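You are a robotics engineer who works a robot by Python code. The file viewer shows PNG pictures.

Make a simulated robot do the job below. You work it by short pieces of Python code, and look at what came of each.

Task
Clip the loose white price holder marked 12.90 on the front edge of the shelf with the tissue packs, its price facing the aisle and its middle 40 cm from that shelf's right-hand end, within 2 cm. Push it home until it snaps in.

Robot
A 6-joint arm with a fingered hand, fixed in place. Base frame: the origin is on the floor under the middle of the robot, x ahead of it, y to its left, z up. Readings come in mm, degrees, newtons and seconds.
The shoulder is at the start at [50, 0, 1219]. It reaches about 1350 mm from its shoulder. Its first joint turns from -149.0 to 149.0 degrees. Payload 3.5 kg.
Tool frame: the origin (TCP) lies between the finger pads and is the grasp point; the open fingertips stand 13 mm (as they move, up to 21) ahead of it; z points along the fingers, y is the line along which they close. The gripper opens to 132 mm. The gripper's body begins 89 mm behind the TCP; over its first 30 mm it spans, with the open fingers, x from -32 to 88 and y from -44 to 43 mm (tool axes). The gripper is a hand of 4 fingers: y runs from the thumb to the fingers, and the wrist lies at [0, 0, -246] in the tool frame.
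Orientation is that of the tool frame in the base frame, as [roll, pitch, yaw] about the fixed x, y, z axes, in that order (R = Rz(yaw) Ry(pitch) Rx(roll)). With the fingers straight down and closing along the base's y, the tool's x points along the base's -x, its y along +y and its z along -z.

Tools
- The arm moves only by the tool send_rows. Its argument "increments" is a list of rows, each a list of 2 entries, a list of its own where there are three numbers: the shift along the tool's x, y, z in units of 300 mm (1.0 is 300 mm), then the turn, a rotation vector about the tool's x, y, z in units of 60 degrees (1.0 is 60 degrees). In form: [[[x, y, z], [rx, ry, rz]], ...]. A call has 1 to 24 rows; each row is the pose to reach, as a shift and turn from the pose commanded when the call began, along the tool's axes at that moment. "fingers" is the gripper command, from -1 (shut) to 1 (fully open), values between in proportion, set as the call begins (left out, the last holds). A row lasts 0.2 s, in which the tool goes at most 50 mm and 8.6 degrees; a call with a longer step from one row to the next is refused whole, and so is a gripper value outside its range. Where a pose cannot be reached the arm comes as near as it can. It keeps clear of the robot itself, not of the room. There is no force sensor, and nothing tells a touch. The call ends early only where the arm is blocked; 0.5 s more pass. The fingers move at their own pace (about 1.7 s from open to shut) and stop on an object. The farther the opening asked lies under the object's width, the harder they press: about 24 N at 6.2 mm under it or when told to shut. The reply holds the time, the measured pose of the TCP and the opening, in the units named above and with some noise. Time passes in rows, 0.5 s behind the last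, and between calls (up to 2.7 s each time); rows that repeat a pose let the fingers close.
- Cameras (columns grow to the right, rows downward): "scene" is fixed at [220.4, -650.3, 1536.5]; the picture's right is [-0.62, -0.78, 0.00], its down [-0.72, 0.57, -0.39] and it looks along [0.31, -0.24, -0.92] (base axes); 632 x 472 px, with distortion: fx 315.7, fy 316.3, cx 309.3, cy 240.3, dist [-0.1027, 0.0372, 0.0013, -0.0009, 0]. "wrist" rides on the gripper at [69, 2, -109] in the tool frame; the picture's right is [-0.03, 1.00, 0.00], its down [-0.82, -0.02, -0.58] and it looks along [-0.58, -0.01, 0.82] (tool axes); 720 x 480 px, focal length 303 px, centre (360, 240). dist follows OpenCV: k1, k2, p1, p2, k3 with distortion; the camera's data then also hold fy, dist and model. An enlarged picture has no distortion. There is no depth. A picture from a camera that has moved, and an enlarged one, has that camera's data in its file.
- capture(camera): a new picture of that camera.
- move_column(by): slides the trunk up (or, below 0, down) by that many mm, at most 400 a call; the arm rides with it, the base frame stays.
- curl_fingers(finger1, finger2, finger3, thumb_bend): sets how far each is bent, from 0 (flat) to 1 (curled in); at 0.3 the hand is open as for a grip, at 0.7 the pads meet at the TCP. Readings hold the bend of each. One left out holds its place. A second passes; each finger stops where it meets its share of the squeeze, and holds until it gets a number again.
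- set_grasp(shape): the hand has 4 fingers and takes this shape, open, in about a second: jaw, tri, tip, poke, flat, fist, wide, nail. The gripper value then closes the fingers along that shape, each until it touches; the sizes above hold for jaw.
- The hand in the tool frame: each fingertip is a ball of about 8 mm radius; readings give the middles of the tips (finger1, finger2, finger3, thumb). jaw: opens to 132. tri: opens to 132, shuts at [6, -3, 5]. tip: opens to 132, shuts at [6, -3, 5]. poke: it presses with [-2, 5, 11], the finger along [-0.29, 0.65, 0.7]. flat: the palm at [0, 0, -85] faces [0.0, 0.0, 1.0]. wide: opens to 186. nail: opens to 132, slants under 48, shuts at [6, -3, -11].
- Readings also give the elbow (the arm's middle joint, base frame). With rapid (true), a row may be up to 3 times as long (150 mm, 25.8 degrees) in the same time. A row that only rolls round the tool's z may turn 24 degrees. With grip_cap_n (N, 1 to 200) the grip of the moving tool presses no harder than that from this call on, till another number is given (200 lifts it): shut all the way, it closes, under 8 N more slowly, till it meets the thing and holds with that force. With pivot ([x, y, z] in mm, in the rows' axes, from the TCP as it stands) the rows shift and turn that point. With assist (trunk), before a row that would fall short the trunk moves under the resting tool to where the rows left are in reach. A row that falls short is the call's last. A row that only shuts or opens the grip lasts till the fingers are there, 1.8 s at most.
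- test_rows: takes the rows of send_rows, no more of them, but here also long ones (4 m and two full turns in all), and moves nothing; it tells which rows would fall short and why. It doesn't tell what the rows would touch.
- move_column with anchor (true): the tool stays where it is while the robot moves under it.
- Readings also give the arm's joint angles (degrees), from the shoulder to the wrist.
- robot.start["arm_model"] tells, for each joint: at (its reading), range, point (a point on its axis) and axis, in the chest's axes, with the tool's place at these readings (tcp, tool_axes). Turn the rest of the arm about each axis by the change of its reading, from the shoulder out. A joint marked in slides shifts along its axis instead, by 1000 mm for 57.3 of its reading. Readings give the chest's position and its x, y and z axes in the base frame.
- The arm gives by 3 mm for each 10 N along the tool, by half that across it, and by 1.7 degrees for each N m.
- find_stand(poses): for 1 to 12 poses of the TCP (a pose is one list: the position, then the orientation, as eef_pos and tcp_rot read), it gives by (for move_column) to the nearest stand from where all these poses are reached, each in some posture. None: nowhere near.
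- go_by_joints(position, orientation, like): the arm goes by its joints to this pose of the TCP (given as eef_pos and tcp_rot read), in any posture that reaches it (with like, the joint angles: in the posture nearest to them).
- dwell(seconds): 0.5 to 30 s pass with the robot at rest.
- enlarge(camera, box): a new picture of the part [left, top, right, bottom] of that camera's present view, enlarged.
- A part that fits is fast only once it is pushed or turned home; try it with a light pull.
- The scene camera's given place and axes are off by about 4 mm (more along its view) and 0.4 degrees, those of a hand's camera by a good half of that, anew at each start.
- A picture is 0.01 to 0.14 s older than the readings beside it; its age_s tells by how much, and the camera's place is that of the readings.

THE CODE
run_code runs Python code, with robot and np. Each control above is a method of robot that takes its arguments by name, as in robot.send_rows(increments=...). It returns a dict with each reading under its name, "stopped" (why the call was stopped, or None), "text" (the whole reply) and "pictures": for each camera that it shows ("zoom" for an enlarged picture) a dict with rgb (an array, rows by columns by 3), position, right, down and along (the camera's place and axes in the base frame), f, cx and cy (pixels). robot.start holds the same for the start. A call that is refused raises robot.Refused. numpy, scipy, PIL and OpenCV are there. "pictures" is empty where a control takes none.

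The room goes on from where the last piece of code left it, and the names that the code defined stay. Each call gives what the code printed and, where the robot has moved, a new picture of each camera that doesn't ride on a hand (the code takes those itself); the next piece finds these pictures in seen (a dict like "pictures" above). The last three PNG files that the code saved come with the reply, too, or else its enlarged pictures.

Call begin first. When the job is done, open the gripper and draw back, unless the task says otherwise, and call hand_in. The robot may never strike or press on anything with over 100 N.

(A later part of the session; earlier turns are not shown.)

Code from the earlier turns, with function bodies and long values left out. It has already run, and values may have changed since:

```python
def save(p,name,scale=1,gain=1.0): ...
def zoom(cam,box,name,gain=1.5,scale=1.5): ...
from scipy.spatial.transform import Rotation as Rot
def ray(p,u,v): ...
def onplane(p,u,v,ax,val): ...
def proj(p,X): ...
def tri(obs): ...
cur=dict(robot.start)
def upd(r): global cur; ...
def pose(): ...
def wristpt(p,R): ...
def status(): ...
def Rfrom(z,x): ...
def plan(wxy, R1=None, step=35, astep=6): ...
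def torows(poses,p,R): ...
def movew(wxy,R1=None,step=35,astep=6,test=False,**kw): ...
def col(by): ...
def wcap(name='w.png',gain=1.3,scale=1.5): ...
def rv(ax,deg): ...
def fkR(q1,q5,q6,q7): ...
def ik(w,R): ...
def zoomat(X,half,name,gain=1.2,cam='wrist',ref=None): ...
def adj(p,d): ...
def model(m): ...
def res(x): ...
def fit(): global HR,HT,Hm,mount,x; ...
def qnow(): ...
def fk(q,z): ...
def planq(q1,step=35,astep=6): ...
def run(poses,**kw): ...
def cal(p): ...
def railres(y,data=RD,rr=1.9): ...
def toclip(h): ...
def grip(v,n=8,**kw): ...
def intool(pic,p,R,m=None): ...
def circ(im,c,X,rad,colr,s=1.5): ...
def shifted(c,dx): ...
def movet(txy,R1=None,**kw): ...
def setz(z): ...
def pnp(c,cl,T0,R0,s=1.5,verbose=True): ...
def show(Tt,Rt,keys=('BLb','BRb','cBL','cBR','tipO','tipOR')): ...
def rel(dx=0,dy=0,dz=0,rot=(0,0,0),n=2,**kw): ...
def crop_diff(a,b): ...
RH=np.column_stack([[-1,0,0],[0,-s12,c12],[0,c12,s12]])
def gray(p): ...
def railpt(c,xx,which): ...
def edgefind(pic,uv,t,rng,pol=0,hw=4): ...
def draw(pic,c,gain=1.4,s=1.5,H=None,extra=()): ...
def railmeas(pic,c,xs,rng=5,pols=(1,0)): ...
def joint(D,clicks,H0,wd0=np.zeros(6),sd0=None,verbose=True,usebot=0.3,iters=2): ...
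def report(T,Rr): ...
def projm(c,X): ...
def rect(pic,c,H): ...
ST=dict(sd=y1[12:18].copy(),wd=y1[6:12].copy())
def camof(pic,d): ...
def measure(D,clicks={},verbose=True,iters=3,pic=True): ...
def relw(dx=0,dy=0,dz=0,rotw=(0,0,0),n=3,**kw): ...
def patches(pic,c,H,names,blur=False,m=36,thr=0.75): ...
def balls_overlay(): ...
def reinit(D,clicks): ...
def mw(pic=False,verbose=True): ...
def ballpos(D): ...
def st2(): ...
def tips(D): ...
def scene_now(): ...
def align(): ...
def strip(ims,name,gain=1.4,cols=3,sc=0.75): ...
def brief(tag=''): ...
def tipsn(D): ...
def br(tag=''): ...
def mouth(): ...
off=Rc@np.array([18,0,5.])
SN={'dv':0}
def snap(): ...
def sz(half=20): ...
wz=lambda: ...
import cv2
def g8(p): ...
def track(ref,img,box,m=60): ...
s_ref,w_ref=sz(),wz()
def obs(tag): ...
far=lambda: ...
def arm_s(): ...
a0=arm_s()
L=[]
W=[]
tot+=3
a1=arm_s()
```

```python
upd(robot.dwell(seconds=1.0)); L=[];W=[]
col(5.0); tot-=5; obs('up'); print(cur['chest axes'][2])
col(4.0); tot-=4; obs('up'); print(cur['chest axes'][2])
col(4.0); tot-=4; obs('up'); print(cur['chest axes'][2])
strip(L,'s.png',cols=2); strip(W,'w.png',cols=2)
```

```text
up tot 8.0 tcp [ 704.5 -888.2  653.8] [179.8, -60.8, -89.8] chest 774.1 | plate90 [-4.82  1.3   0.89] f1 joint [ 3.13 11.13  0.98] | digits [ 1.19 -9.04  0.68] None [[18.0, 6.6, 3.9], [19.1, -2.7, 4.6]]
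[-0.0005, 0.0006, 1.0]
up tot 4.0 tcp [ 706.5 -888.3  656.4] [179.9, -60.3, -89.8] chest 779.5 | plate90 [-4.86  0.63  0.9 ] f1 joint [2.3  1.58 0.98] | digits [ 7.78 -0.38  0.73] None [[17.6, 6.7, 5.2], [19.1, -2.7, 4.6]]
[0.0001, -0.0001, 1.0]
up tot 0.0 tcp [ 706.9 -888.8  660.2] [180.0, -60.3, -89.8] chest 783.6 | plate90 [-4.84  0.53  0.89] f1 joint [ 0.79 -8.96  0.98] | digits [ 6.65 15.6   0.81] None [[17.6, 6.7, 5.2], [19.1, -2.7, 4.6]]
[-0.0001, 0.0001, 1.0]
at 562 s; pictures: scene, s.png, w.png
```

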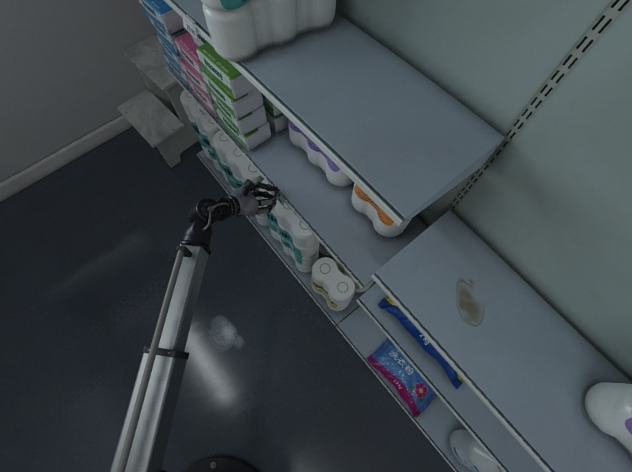

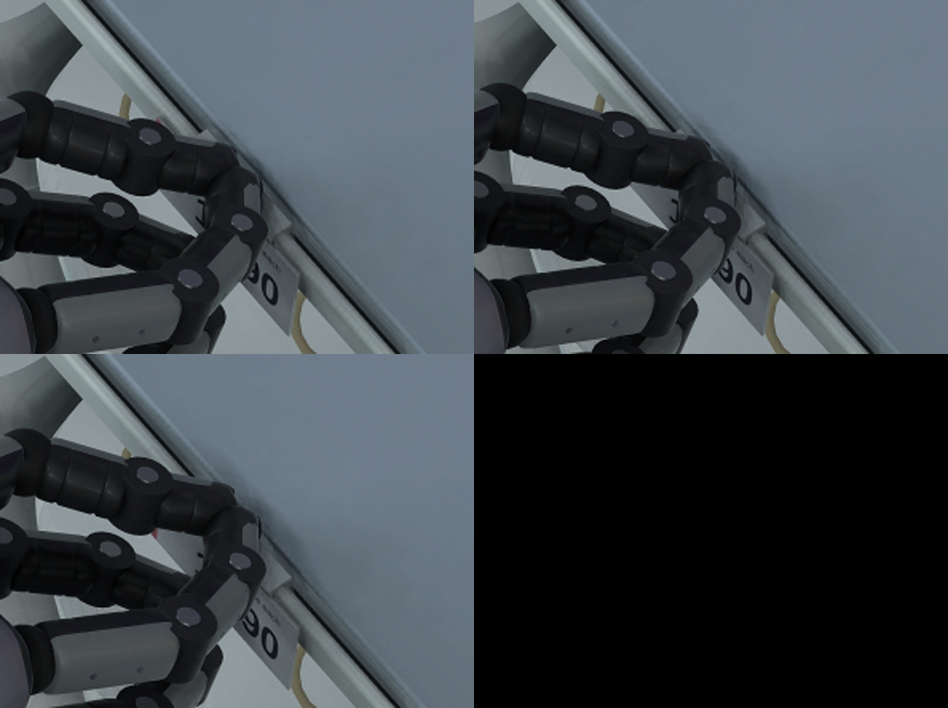

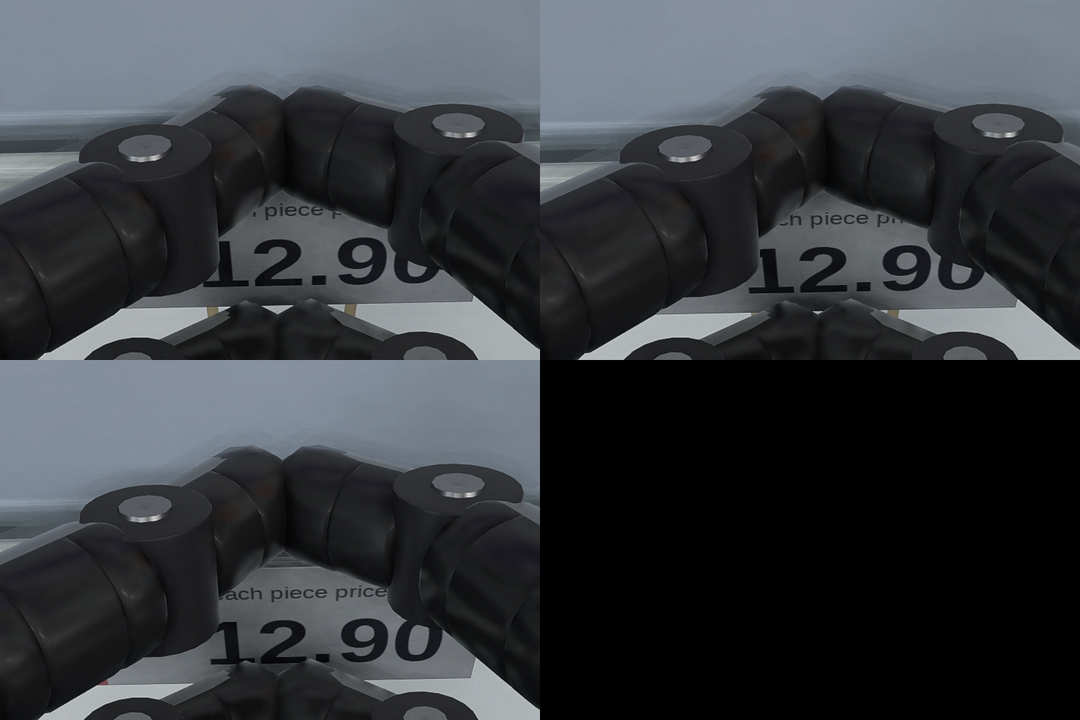

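```python
relw(dy=14); grip(0.33,n=8); SN['dv']=0
p,R=pose(); col(634-off[2]+1.0-p[2]); st2()
ST['H']=(np.array([705.8,-903.8,658.0]),RH.copy())
D=br('look'); save(D['wh'],'w.png',1.2,1.4); save(D['s'],'s.png',1.3,1.6)
```

```text
tcp [ 704.6 -874.5  622.4] rot [180.0, -60.2, -89.9] chest z 745.8 tcp-chest -123.4 q [-50.9, -51.9, 153.3] gap 86.7 [[17.8, 51.0, 5.0], [-18.2, 51.9, 4.8], [-18.3, -51.0, 4.5], [18.4, -51.9, 5.1]]
look | mouth y offset -0.30 back tip above rail -8.98 front tip -7.97 to seat -0.16 | y2  -0.24 seat2  -0.15 | x 705.7528689007446 rot [-0.19  0.01 -0.07] | tip [ 706.05 -889.28  634.59] [ -0.28 -25.72   9.46] | cost 1.4  | tcp-chest -123.4
at 567 s; pictures: scene, w.png, s.png
```

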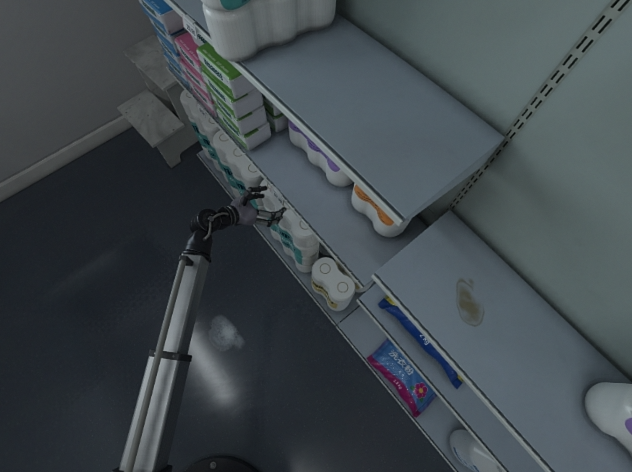

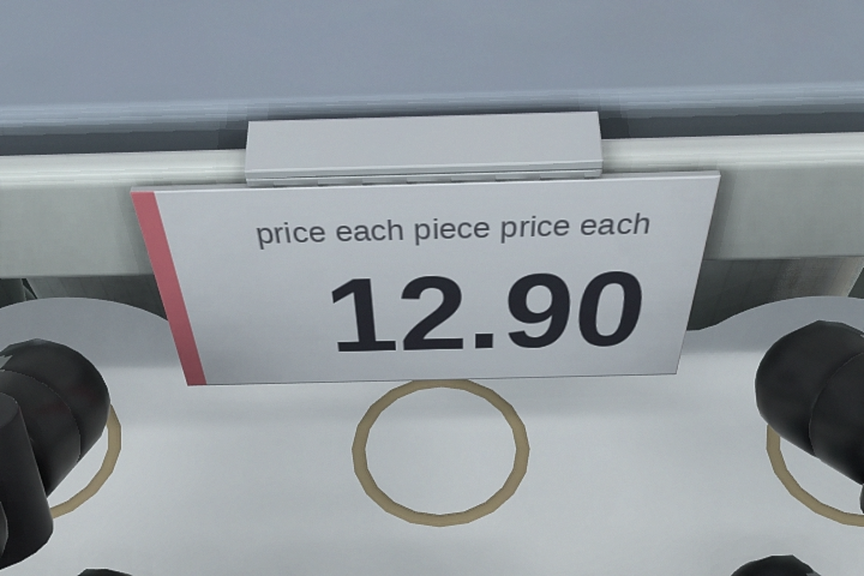

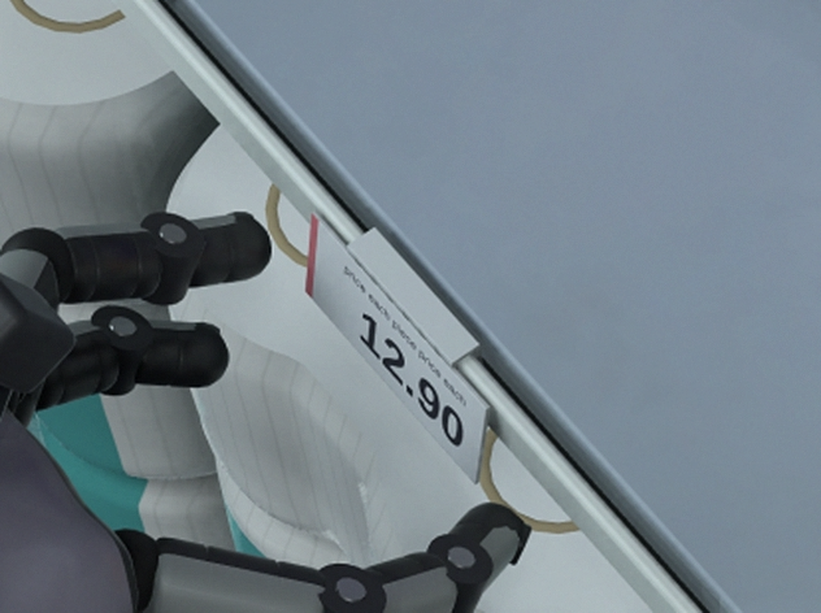

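```python
relw(dy=-7.3); D=br('in'); L=[D['s']]; W=[D['wh']]
grip(-1,n=20,grip_cap_n=2); D=br('pinch2N'); st2(); L.append(D['s']); W.append(D['wh'])
strip(L,'s.png',cols=2); strip(W,'w.png',cols=2)
```

```text
in | mouth y offset -0.27 back tip above rail -8.94 front tip -7.93 to seat -0.12 | y2  -0.26 seat2  -0.15 | x 705.9744890372737 rot [-0.17 -0.04 -0.01] | tip [ 705.38 -896.61  634.34] [  0.61 -24.49   2.22] | cost 1.5  | tcp-chest -124.6
pinch2N | mouth y offset -0.32 back tip above rail -8.48 front tip -7.94 to seat 0.08 | y2  -0.30 seat2  0.06 | x 707.3888476016078 rot [-5.01 -0.02 -0.02] | tip [ 705.18 -896.2   634.48] [  2.22 -23.86   4.15] | cost 1.5  | tcp-chest -124.4
tcp [ 705.1 -882.8  621.4] rot [179.8, -60.1, -89.8] chest z 745.8 tcp-chest -124.4 q [-50.7, -51.7, 153.0] gap 45.2 [[17.8, 39.4, 5.3], [-17.7, 6.8, 4.6], [-19.1, -5.6, 5.3], [18.8, -43.1, 5.1]]
at 573 s; pictures: scene, s.png, w.png
```

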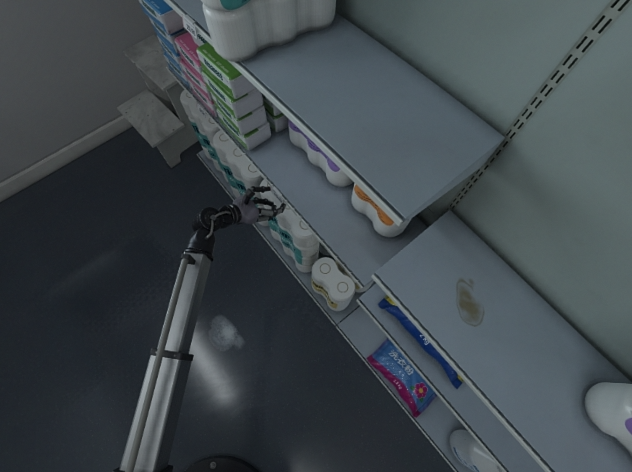

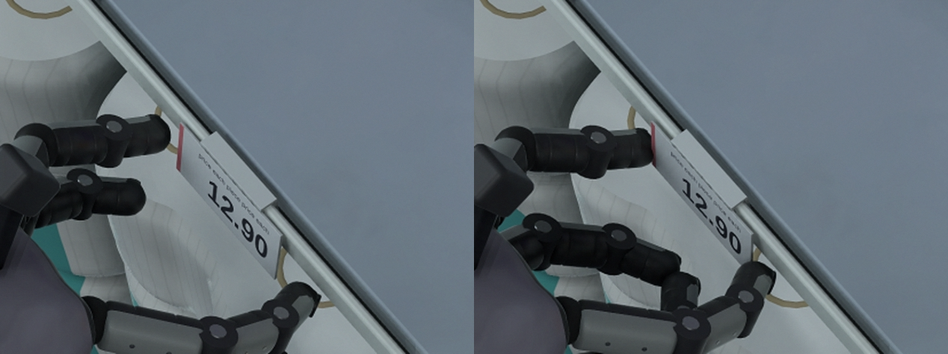

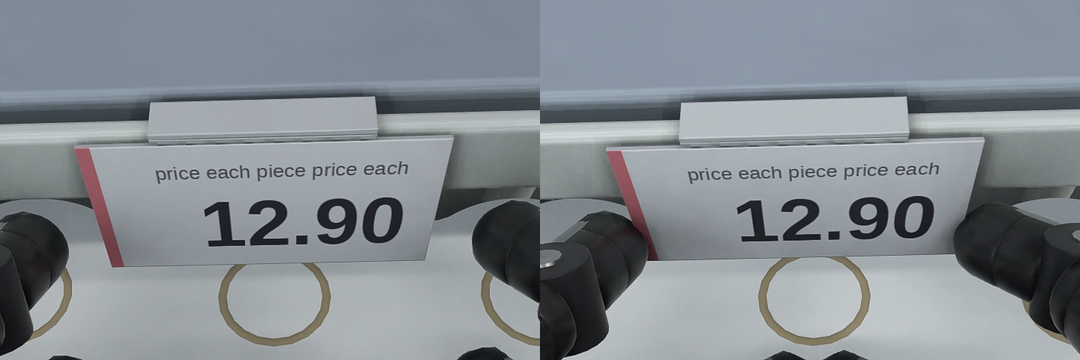

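```python
relw(dy=1.8); D=br('y'); L=[D['s']]; W=[D['wh']]
col(2.5); D=br('up'); L.append(D['s']); W.append(D['wh'])
col(-2.5); D=br('dn')
grip(0.33,n=7); D=br('open'); L.append(D['s']); W.append(D['wh'])
strip(L,'s.png',cols=2); strip(W,'w.png',cols=2)
```

```text
y | mouth y offset -0.31 back tip above rail -8.50 front tip -7.95 to seat 0.06 | y2  -0.30 seat2  0.04 | x 706.4762731979409 rot [-4.94 -0.03 -0.03] | tip [ 704.24 -894.04  634.65] [  2.26 -23.95   6.3 ] | cost 1.4  | tcp-chest -124.2
up | mouth y offset -0.31 back tip above rail -8.41 front tip -7.88 to seat 0.14 | y2  -0.31 seat2  0.10 | x 706.7547922304022 rot [-5.13 -0.05 -0.01] | tip [ 704.64 -893.66  636.82] [  2.14 -21.87   6.99] | cost 1.6  | tcp-chest -122.0
dn | mouth y offset -0.38 back tip above rail -8.50 front tip -8.00 to seat 0.03 | y2  -0.35 seat2  0.00 | x 707.1776452197564 rot [-5.37 -0.03 -0.03] | tip [ 705.33 -893.74  635.74] [  1.87 -22.79   6.91] | cost 1.5  | tcp-chest -120.4
open | mouth y offset -0.29 back tip above rail -8.52 front tip -7.94 to seat 0.06 | y2  -0.26 seat2  0.05 | x 707.2210496370774 rot [-4.58 -0.   -0.04] | tip [ 705.53 -894.93  634.73] [  1.7  -23.83   5.28] | cost 1.4  | tcp-chest -121.2
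at 577 s; pictures: scene, s.png, w.png
```

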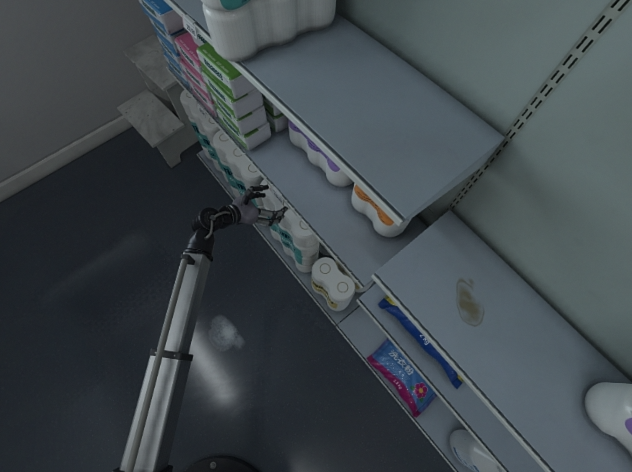

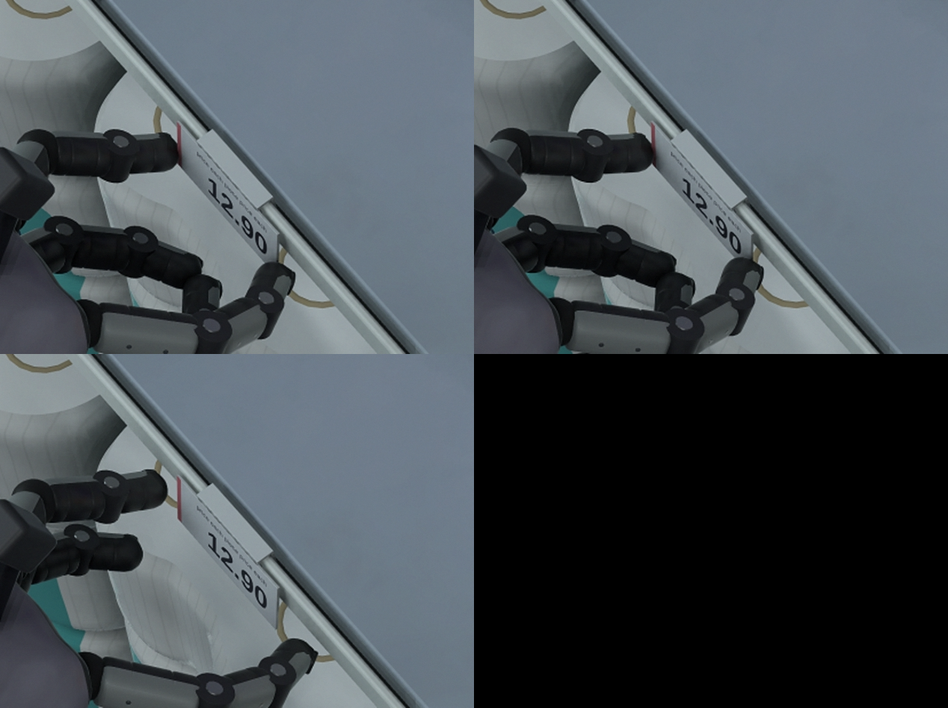

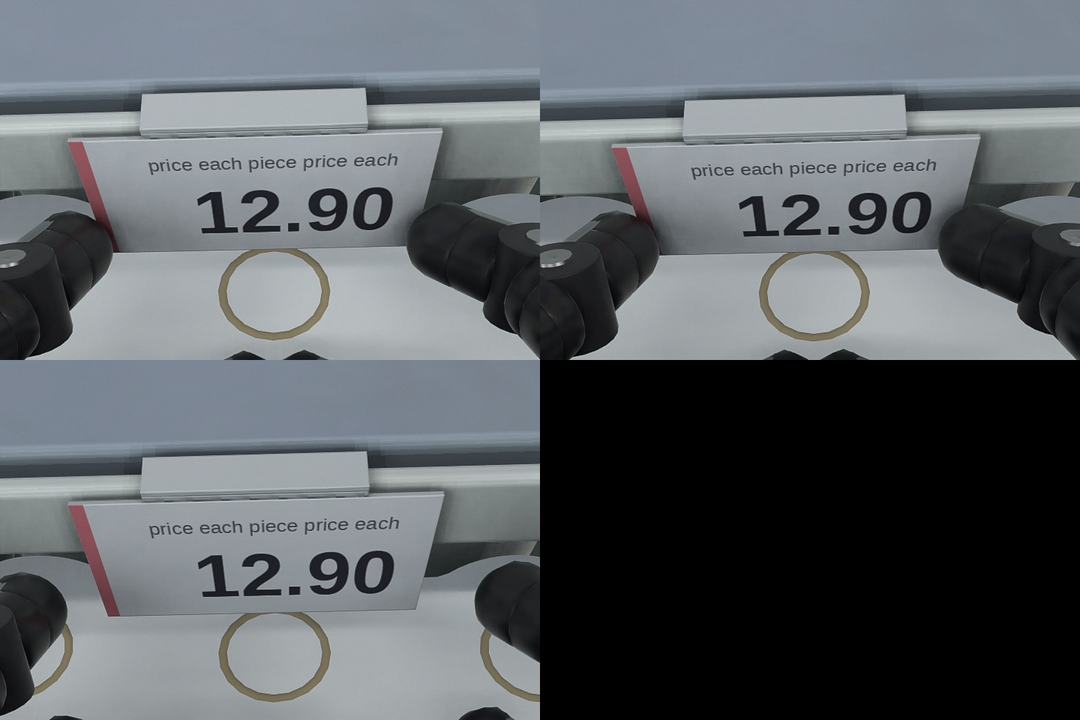

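```python
def to_plane(Zt=0.0,St=-25.5,Xt=0.0,n=4):
    global D
    for k in range(n):
        X,Y=tipsn(D); e=np.array([Y[0]-Xt,-(Y[2]-Zt),St-Y[1]])
        if abs(e[1])<0.45 and abs(e[2])<1.2 and abs(e[0])<1.2: break
        if abs(e[2])>=1.2: col(e[2])
        relw(dx=e[0],dy=e[1]); D=br('adj')
    return D
to_plane(0.0,-25.8,1.0)
grip(-1,n=18,grip_cap_n=3); D=br('pinch3N'); L=[D['s']]; W=[D['wh']]
relw(dy=1.6); D=br('y')
col(2.5); D=br('up'); L.append(D['s']); W.append(D['wh'])
strip(L,'s.png',cols=2); strip(W,'w.png',cols=2)
```

```text
adj | mouth y offset -0.32 back tip above rail -8.56 front tip -7.97 to seat 0.02 | y2  -0.28 seat2  0.01 | x 707.413501655497 rot [-4.49 -0.01 -0.05] | tip [ 705.96 -899.53  632.9 ] [  1.46 -25.03   0.49] | cost 1.6  | tcp-chest -122.8
adj | mouth y offset -0.29 back tip above rail -8.52 front tip -7.94 to seat 0.06 | y2  -0.26 seat2  0.06 | x 706.6603153273999 rot [-4.63 -0.   -0.04] | tip [ 706.01 -900.04  632.74] [  0.66 -25.15  -0.02] | cost 1.3  | tcp-chest -122.0
pinch3N | mouth y offset -0.27 back tip above rail -8.57 front tip -7.92 to seat 0.05 | y2  -0.16 seat2  0.09 | x 707.9345771812726 rot [-3.93  0.06 -0.14] | tip [ 706.03 -900.    632.75] [  1.89 -25.21  -0.28] | cost 1.5  | tcp-chest -122.0
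y | mouth y offset 0.09 back tip above rail -8.97 front tip -8.02 to seat -0.18 | y2  0.15  seat2  -0.21 | x 708.5042183102555 rot [-0.86 -0.03 -0.09] | tip [ 706.86 -898.51  632.65] [  1.67 -25.54  -0.13] | cost 1.6  | tcp-chest -122.9
up | mouth y offset 0.44 back tip above rail -6.62 front tip -5.63 to seat 2.19 | y2  0.53  seat2  2.24 | x 707.2577291119363 rot [-0.42  0.07 -0.12] | tip [ 705.89 -898.19  635.37] [  1.34 -25.27  -0.26] | cost 2.0  | tcp-chest -123.9
at 585 s; pictures: scene, s.png, w.png
```

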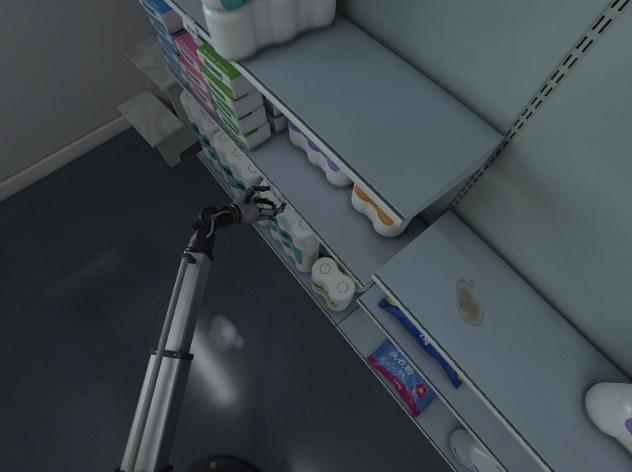

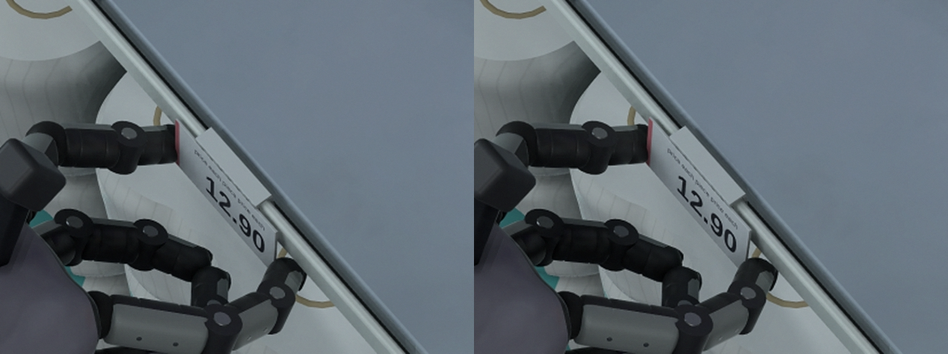

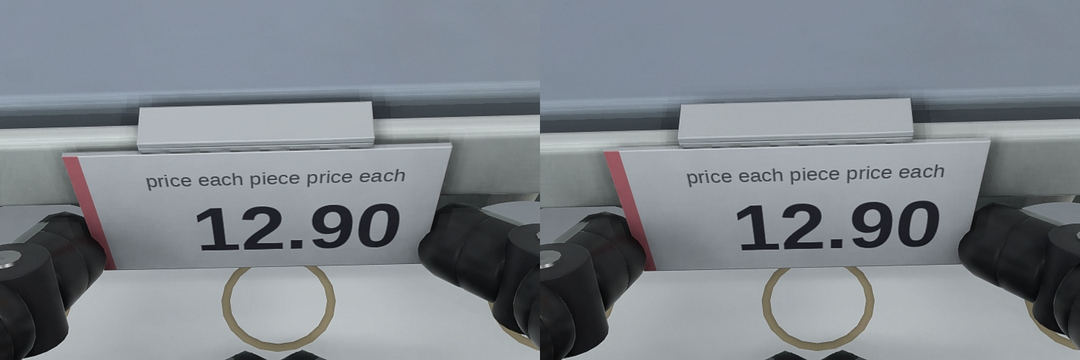

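```python
relw(dx=-3.5); col(-2.3); D=br('dn'); grip(0.33,n=7); D=br('open')
relw(dy=20); col(70)
def Rpitch(deg):
    a=np.radians(deg); return Rfrom(np.array([0,-np.cos(a),-np.sin(a)]),np.array([0,-np.sin(a),np.cos(a)]))
Rc=Rpitch(47); off=Rc@np.array([18,0,5.]); print(off)
p,R=pose(); print(ik(np.r_[np.array([704,-880-off[1]])-246.4*Rc[:2,2],wristpt(p,R)[2]],Rc)[0])
movet([703.5,-875-off[1]],Rc,astep=4); st2()
p,R=pose(); col(633-off[2]-p[2]); st2()
movet([703.5,-889-off[1]],Rc); st2()
SN['dv']=10
D=snap(); strip([D['wa'],D['wb'],D['wh']],'w.png',cols=2); save(D['s'],'s.png',1.3,1.6)
```

```text
dn | mouth y offset -0.05 back tip above rail -8.79 front tip -7.98 to seat -0.08 | y2  0.03  seat2  -0.09 | x 704.9947584454497 rot [-2.23 -0.02 -0.11] | tip [ 703.28 -898.93  632.24] [  1.73 -25.85  -0.04] | cost 1.7  | tcp-chest -122.6
open | mouth y offset -0.30 back tip above rail -8.53 front tip -7.95 to seat 0.05 | y2  -0.26 seat2  0.05 | x 705.1005989530457 rot [-4.58  0.   -0.06] | tip [ 703.3  -898.8   632.54] [  1.81 -25.5    1.17] | cost 1.6  | tcp-chest -122.6
[  0.   -16.57   8.62]
[ 46.69 955.63 -32.6  -60.25 142.19]
tcp [ 701.5 -857.2  630.3] rot [-180.0, -43.0, -89.9] chest z 811.1 tcp-chest -180.8 q [-32.7, -60.2, 142.3] gap 89.5 [[19.1, 52.4, 4.9], [-18.1, 52.4, 5.1], [-17.7, -51.1, 5.8], [19.1, -52.2, 5.5]]
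tcp [ 701.7 -857.3  626.6] rot [180.0, -43.0, -90.0] chest z 806.1 tcp-chest -179.5 q [-32.6, -60.2, 142.2] gap 89.5 [[19.1, 52.4, 4.9], [-18.1, 52.4, 5.1], [-17.7, -51.1, 5.8], [19.1, -52.2, 5.5]]
tcp [ 703.5 -872.6  624.3] rot [180.0, -43.1, -89.9] chest z 805.3 tcp-chest -181.0 q [-32.5, -59.9, 141.8] gap 89.5 [[19.1, 52.4, 4.9], [-18.1, 52.4, 5.1], [-17.7, -51.1, 5.8], [19.1, -52.2, 5.5]]
at 594 s; pictures: scene, w.png, s.png
```

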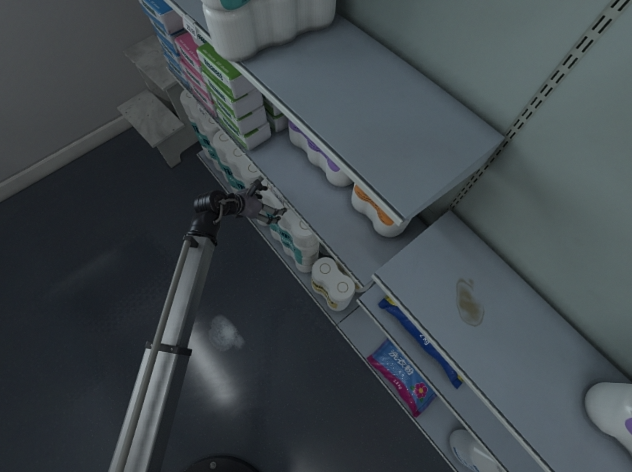

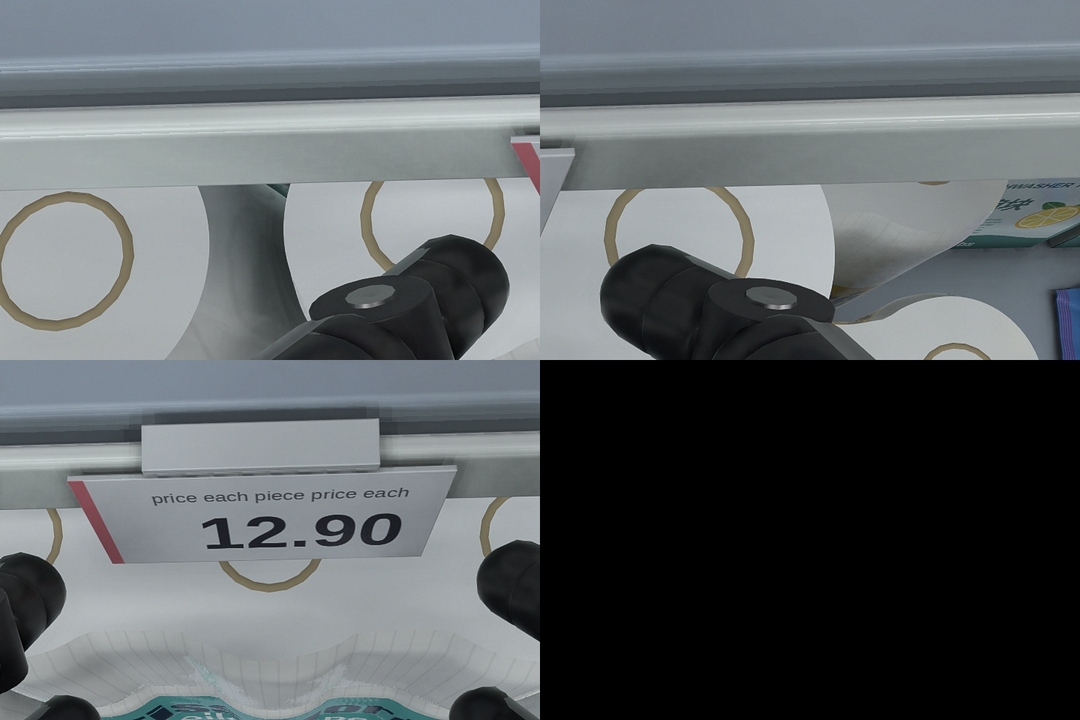

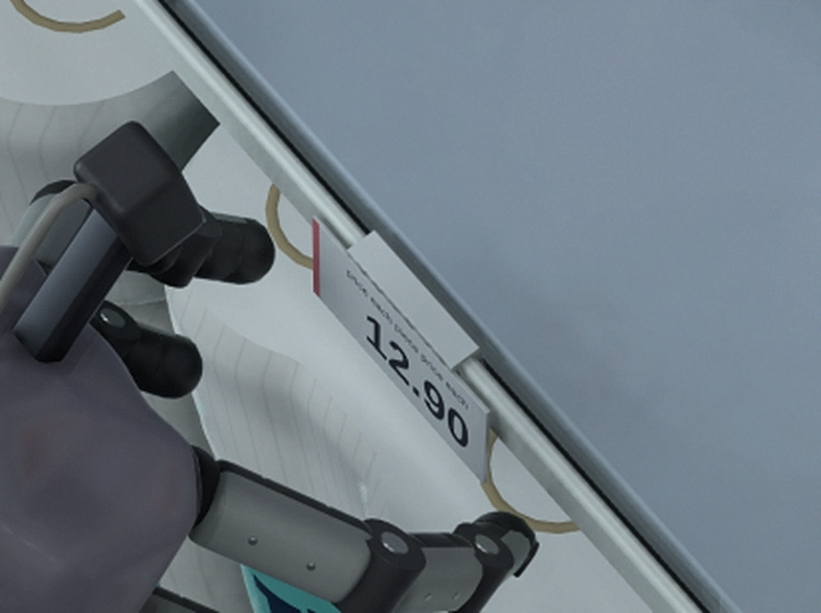

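```python
D=br('look'); D=br('look')
relw(dy=-6); D=br('in')
to_plane(0.6,-26.5,1.0)
L=[D['s']]; W=[D['wh']]
X,Y=tipsn(D)
if abs(Y[2]-0.6)<0.7 and -27.8<Y[1]<-25:
    grip(-1,n=16,grip_cap_n=5); D=br('pinch'); st2(); L.append(D['s']); W.append(D['wh'])
strip(L,'s.png',cols=2); strip(W,'w.png',cols=2)
```

```text
look | mouth y offset -0.42 back tip above rail -8.87 front tip -8.29 to seat -0.29 | y2  -0.37 seat2  -0.25 | x 705.0438875705332 rot [-4.63  0.06 -0.06] | tip [ 704.44 -889.69  634.06] [  0.59 -24.85  10.58] | cost 2.6  | tcp-chest -181.0
look | mouth y offset -0.42 back tip above rail -8.87 front tip -8.30 to seat -0.30 | y2  -0.38 seat2  -0.25 | x 705.0437508988034 rot [-4.63  0.06 -0.06] | tip [ 704.45 -889.69  634.06] [  0.59 -24.85  10.57] | cost 2.6  | tcp-chest -181.0
in | mouth y offset -0.47 back tip above rail -9.00 front tip -8.43 to seat -0.43 | y2  -0.45 seat2  -0.42 | x 704.4523512069554 rot [-4.7   0.02 -0.03] | tip [ 703.11 -896.14  633.46] [  1.34 -24.46   4.2 ] | cost 2.5  | tcp-chest -180.2
adj | mouth y offset -0.48 back tip above rail -9.06 front tip -8.48 to seat -0.48 | y2  -0.45 seat2  -0.45 | x 704.1080912270496 rot [-4.62  0.04 -0.04] | tip [ 703.38 -899.21  632.18] [  0.71 -25.31   0.98] | cost 2.5  | tcp-chest -179.0
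pinch | mouth y offset -0.48 back tip above rail -9.03 front tip -8.35 to seat -0.39 | y2  -0.27 seat2  -0.16 | x 705.3110840836472 rot [-3.57  0.33 -0.27] | tip [ 703.34 -899.28  632.26] [  1.85 -25.52   0.45] | cost 2.5  | tcp-chest -178.9
tcp [ 704.4 -882.6  625.2] rot [180.0, -43.0, -90.0] chest z 804.1 tcp-chest -178.9 q [-32.2, -59.7, 141.3] gap 43.5 [[18.2, 38.8, 5.2], [-17.6, 6.8, 5.1], [-18.0, -4.4, 5.6], [17.8, -42.9, 4.8]]
at 601 s; pictures: scene, s.png, w.png
```

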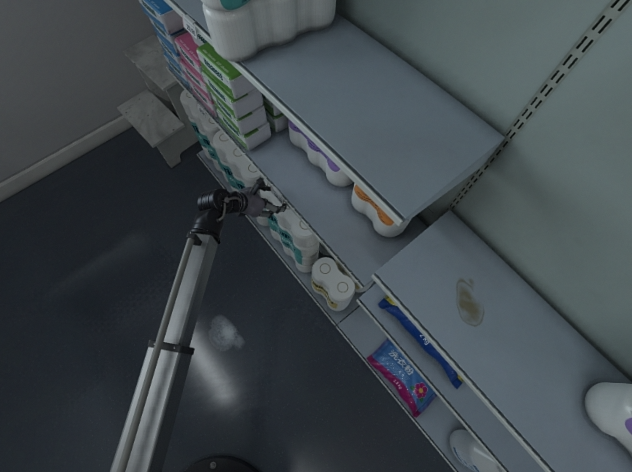

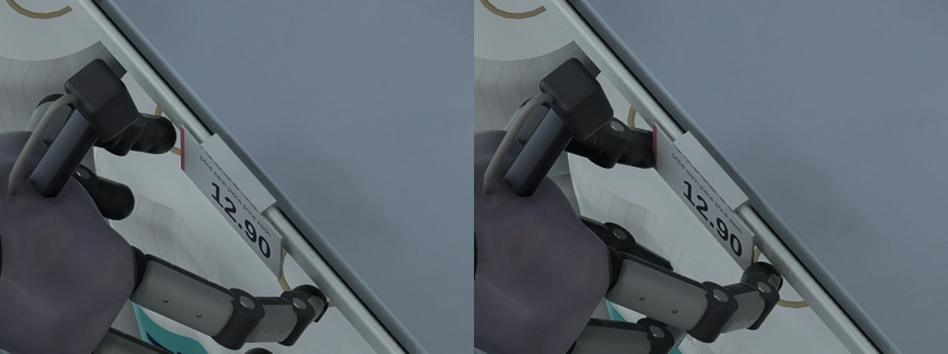

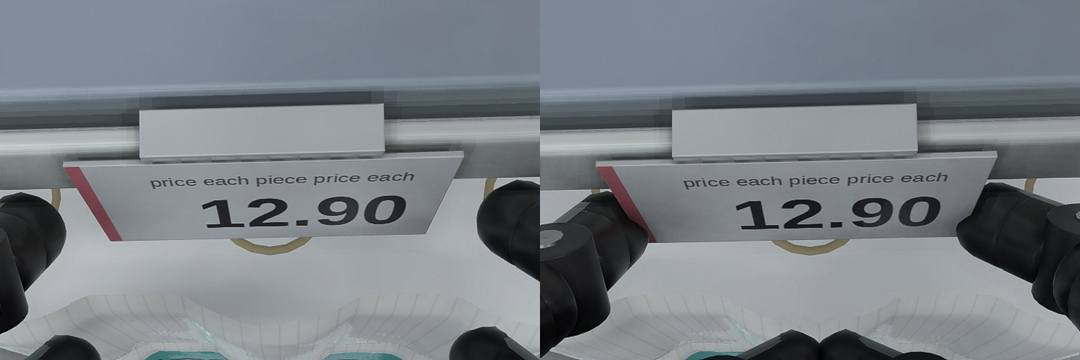

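```python
relw(dy=2.0); D=br('y'); X,Y=tipsn(D)
L=[];W=[]
for k in range(4):
    z0=X[2]; col(3.0); D=br('up%d'%k); L.append(D['s']); W.append(D['wh']); X,Y=tipsn(D)
    if X[2]-z0<1.2 or abs(Y[2]-0.5)>1.2: break
st2()
strip(L,'s.png',cols=2); strip(W,'w.png',cols=2)
```

```text
y | mouth y offset -0.00 back tip above rail -9.45 front tip -8.44 to seat -0.63 | y2  0.16  seat2  -0.49 | x 706.0899047651309 rot [-0.19  0.19 -0.22] | tip [ 704.2  -897.44  632.26] [  1.83 -25.86   0.73] | cost 2.3  | tcp-chest -180.3
up0 | mouth y offset -0.05 back tip above rail -7.61 front tip -6.52 to seat 1.25 | y2  0.18  seat2  1.49 | x 706.3404085964916 rot [ 0.62  0.33 -0.3 ] | tip [ 704.45 -897.41  634.52] [  1.78 -25.65   0.56] | cost 2.4  | tcp-chest -179.1
up1 | mouth y offset 0.15 back tip above rail -4.16 front tip -3.07 to seat 4.70 | y2  0.36  seat2  4.93 | x 704.4565449077362 rot [ 0.6   0.31 -0.29] | tip [ 702.51 -897.13  637.93] [  1.84 -25.7    0.65] | cost 2.5  | tcp-chest -180.6
up2 | mouth y offset 0.34 back tip above rail -0.33 front tip 0.85 to seat 8.58 | y2  0.57  seat2  8.88 | x 705.1190514130335 rot [ 1.54  0.41 -0.32] | tip [ 703.34 -896.65  642.02] [  1.64 -25.71   0.65] | cost 3.1  | tcp-chest -179.2
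up3 | mouth y offset -0.52 back tip above rail -4.41 front tip -3.66 to seat 4.27 | y2  -0.32 seat2  4.52 | x 706.7523646720218 rot [-2.89  0.35 -0.27] | tip [ 704.91 -900.11  637.45] [  1.71 -24.96  -0.48] | cost 14.7 | tcp-chest -180.7
tcp [ 704.7 -879.5  635.2] rot [-179.9, -42.8, -90.1] chest z 815.9 tcp-chest -180.7 q [-32.1, -59.9, 141.5] gap 43.5 [[18.2, 38.8, 5.2], [-17.6, 6.8, 5.1], [-18.0, -4.4, 5.6], [17.4, -41.6, 5.3]]
at 604 s; pictures: scene, s.png, w.png
```

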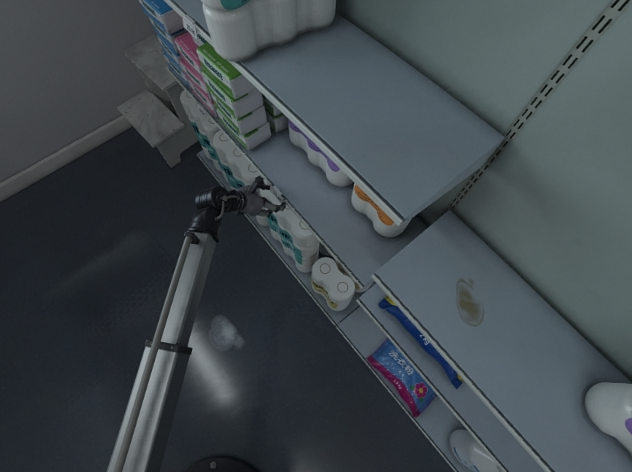

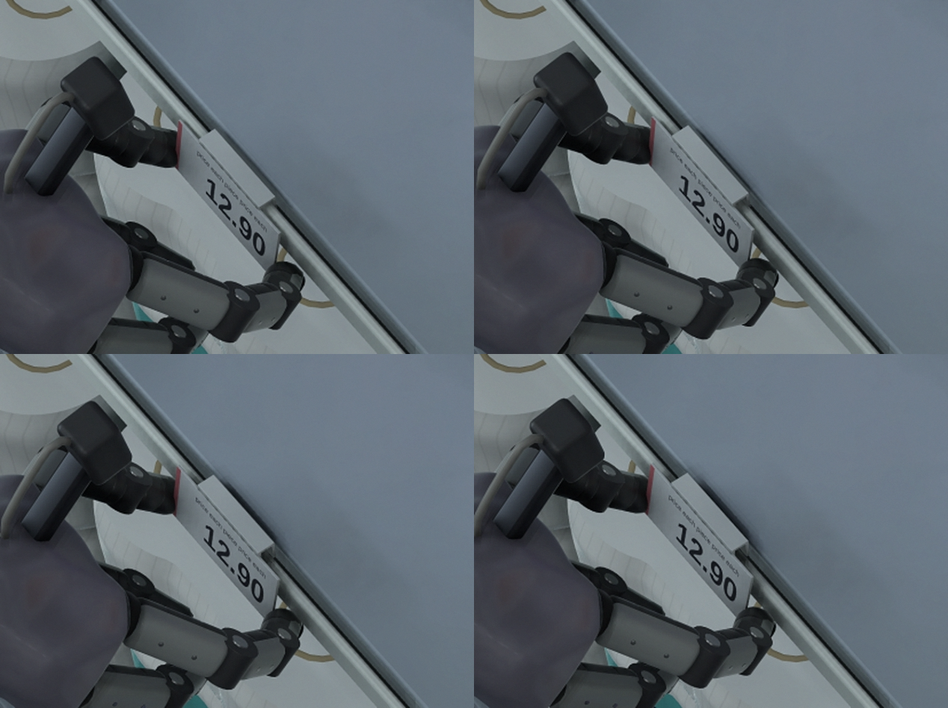

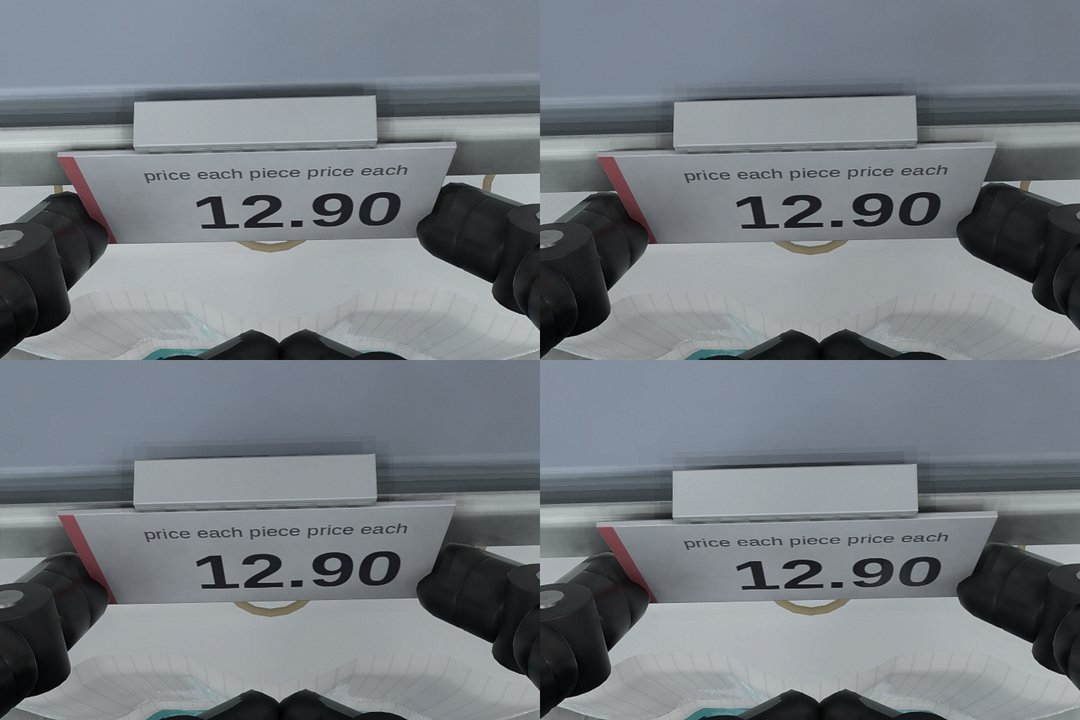

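```python
def guess(tilt,s=-25.7,Z=0.6,Xo=1.7):
    p,R=pose(); tip=p+R@np.array([18,0,5.])+np.array([0,-0.5,-0.3])
    Rr=Rot.from_rotvec([np.radians(tilt),0,0]).as_matrix()@RH
    ST['H']=(tip-Rr@np.array([Xo,s,Z]),Rr)
relw(dy=3.0); col(6.0); st2()
SN['dv']=20
guess(-3); D=br('out'); D=br('out')
save(D['wh'],'w.png',1.2,1.4); save(D['s'],'s.png',1.3,1.6)
```

```text
tcp [ 704.1 -877.3  640.7] rot [179.9, -42.9, -89.9] chest z 822.1 tcp-chest -181.4 q [-32.3, -59.9, 141.5] gap 43.5 [[18.2, 38.8, 5.2], [-17.6, 6.8, 5.1], [-18.0, -4.4, 5.6], [17.9, -43.2, 5.2]]
out | mouth y offset 3.81 back tip above rail 7.51 front tip 8.23 to seat 16.18 | y2  4.05  seat2  16.46 | x 705.5432491097661 rot [-3.15  0.4  -0.32] | tip [ 703.6  -894.53  648.82] [  1.8  -25.67   0.74] | cost 1.9  | tcp-chest -181.4
out | mouth y offset 3.81 back tip above rail 7.52 front tip 8.24 to seat 16.19 | y2  4.05  seat2  16.47 | x 705.5373012579807 rot [-3.14  0.39 -0.32] | tip [ 703.59 -894.54  648.84] [  1.81 -25.66   0.73] | cost 1.9  | tcp-chest -181.4
at 606 s; pictures: scene, w.png, s.png
```

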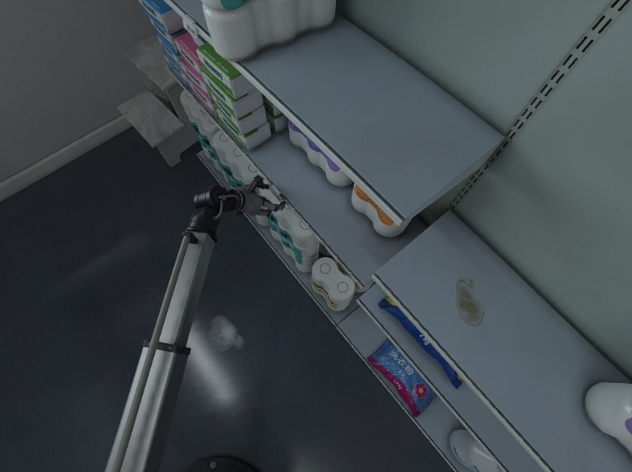

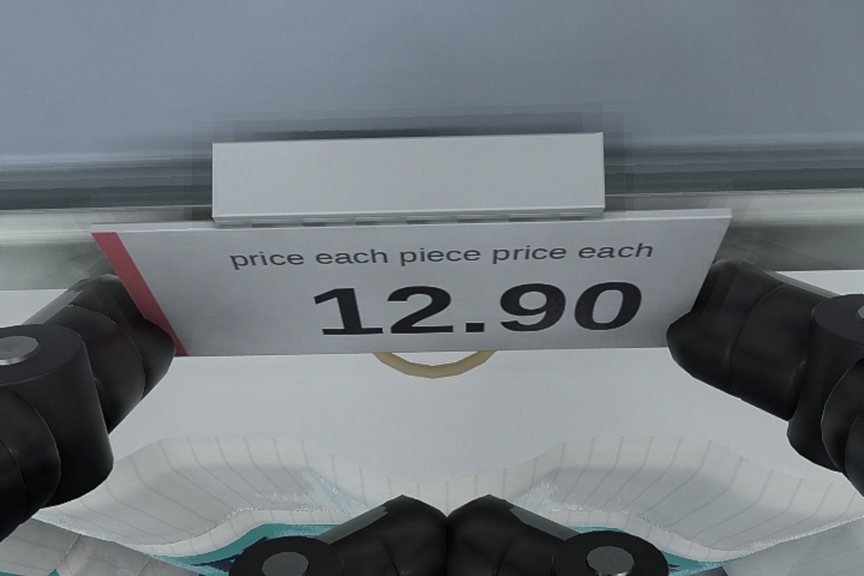

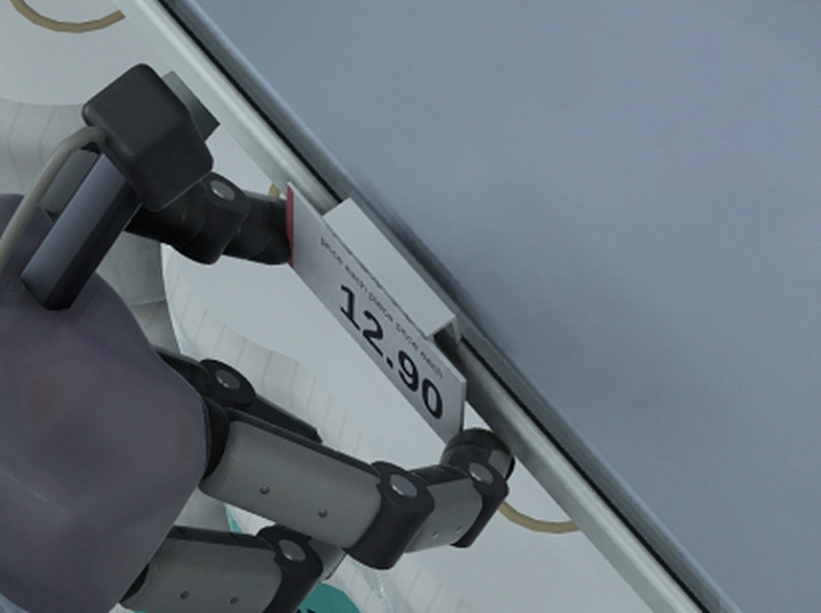

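```python
relw(dy=8.0); col(30.0); upd(robot.dwell(seconds=0.5))
p,R=pose()
Rc=Rot.from_rotvec(np.radians([3.3,-0.25,0.3])).as_matrix()@Rpitch(47); off=Rc@np.array([18,0,5.]); print(off)
movet([701.8,-888-off[1]],Rc,astep=2); st2()
p,R=pose(); col(647.5-off[2]-p[2]); st2()
guess(0); D=br('sq'); D=br('sq')
save(D['wh'],'w.png',1.2,1.4); save(D['s'],'s.png',1.3,1.6)
```

```text
[  0.05 -17.04   7.65]
tcp [ 702.5 -870.8  662.6] rot [-179.6, -39.8, -90.3] chest z 851.8 tcp-chest -189.2 q [-29.3, -61.6, 140.0] gap 43.5 [[18.2, 38.8, 5.2], [-17.6, 6.8, 5.1], [-18.0, -4.4, 5.6], [17.9, -43.2, 5.2]]
tcp [ 702.2 -870.7  639. ] rot [-179.6, -39.8, -90.2] chest z 829.8 tcp-chest -190.8 q [-29.2, -61.6, 140.0] gap 43.5 [[18.2, 38.8, 5.2], [-17.6, 6.8, 5.1], [-18.0, -4.4, 5.6], [17.9, -43.2, 5.2]]
sq | mouth y offset 9.01 back tip above rail 4.78 front tip 5.83 to seat 13.62 | y2  9.24  seat2  13.70 | x 703.6101578517765 rot [ 0.22  0.11 -0.32] | tip [ 702.04 -888.51  646.82] [  1.55 -25.56   0.54] | cost 2.0  | tcp-chest -190.8
sq | mouth y offset 9.01 back tip above rail 4.78 front tip 5.83 to seat 13.62 | y2  9.24  seat2  13.70 | x 703.6120235634079 rot [ 0.22  0.11 -0.32] | tip [ 702.04 -888.51  646.82] [  1.56 -25.56   0.54] | cost 2.0  | tcp-chest -190.8
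at 610 s; pictures: scene, w.png, s.png
```

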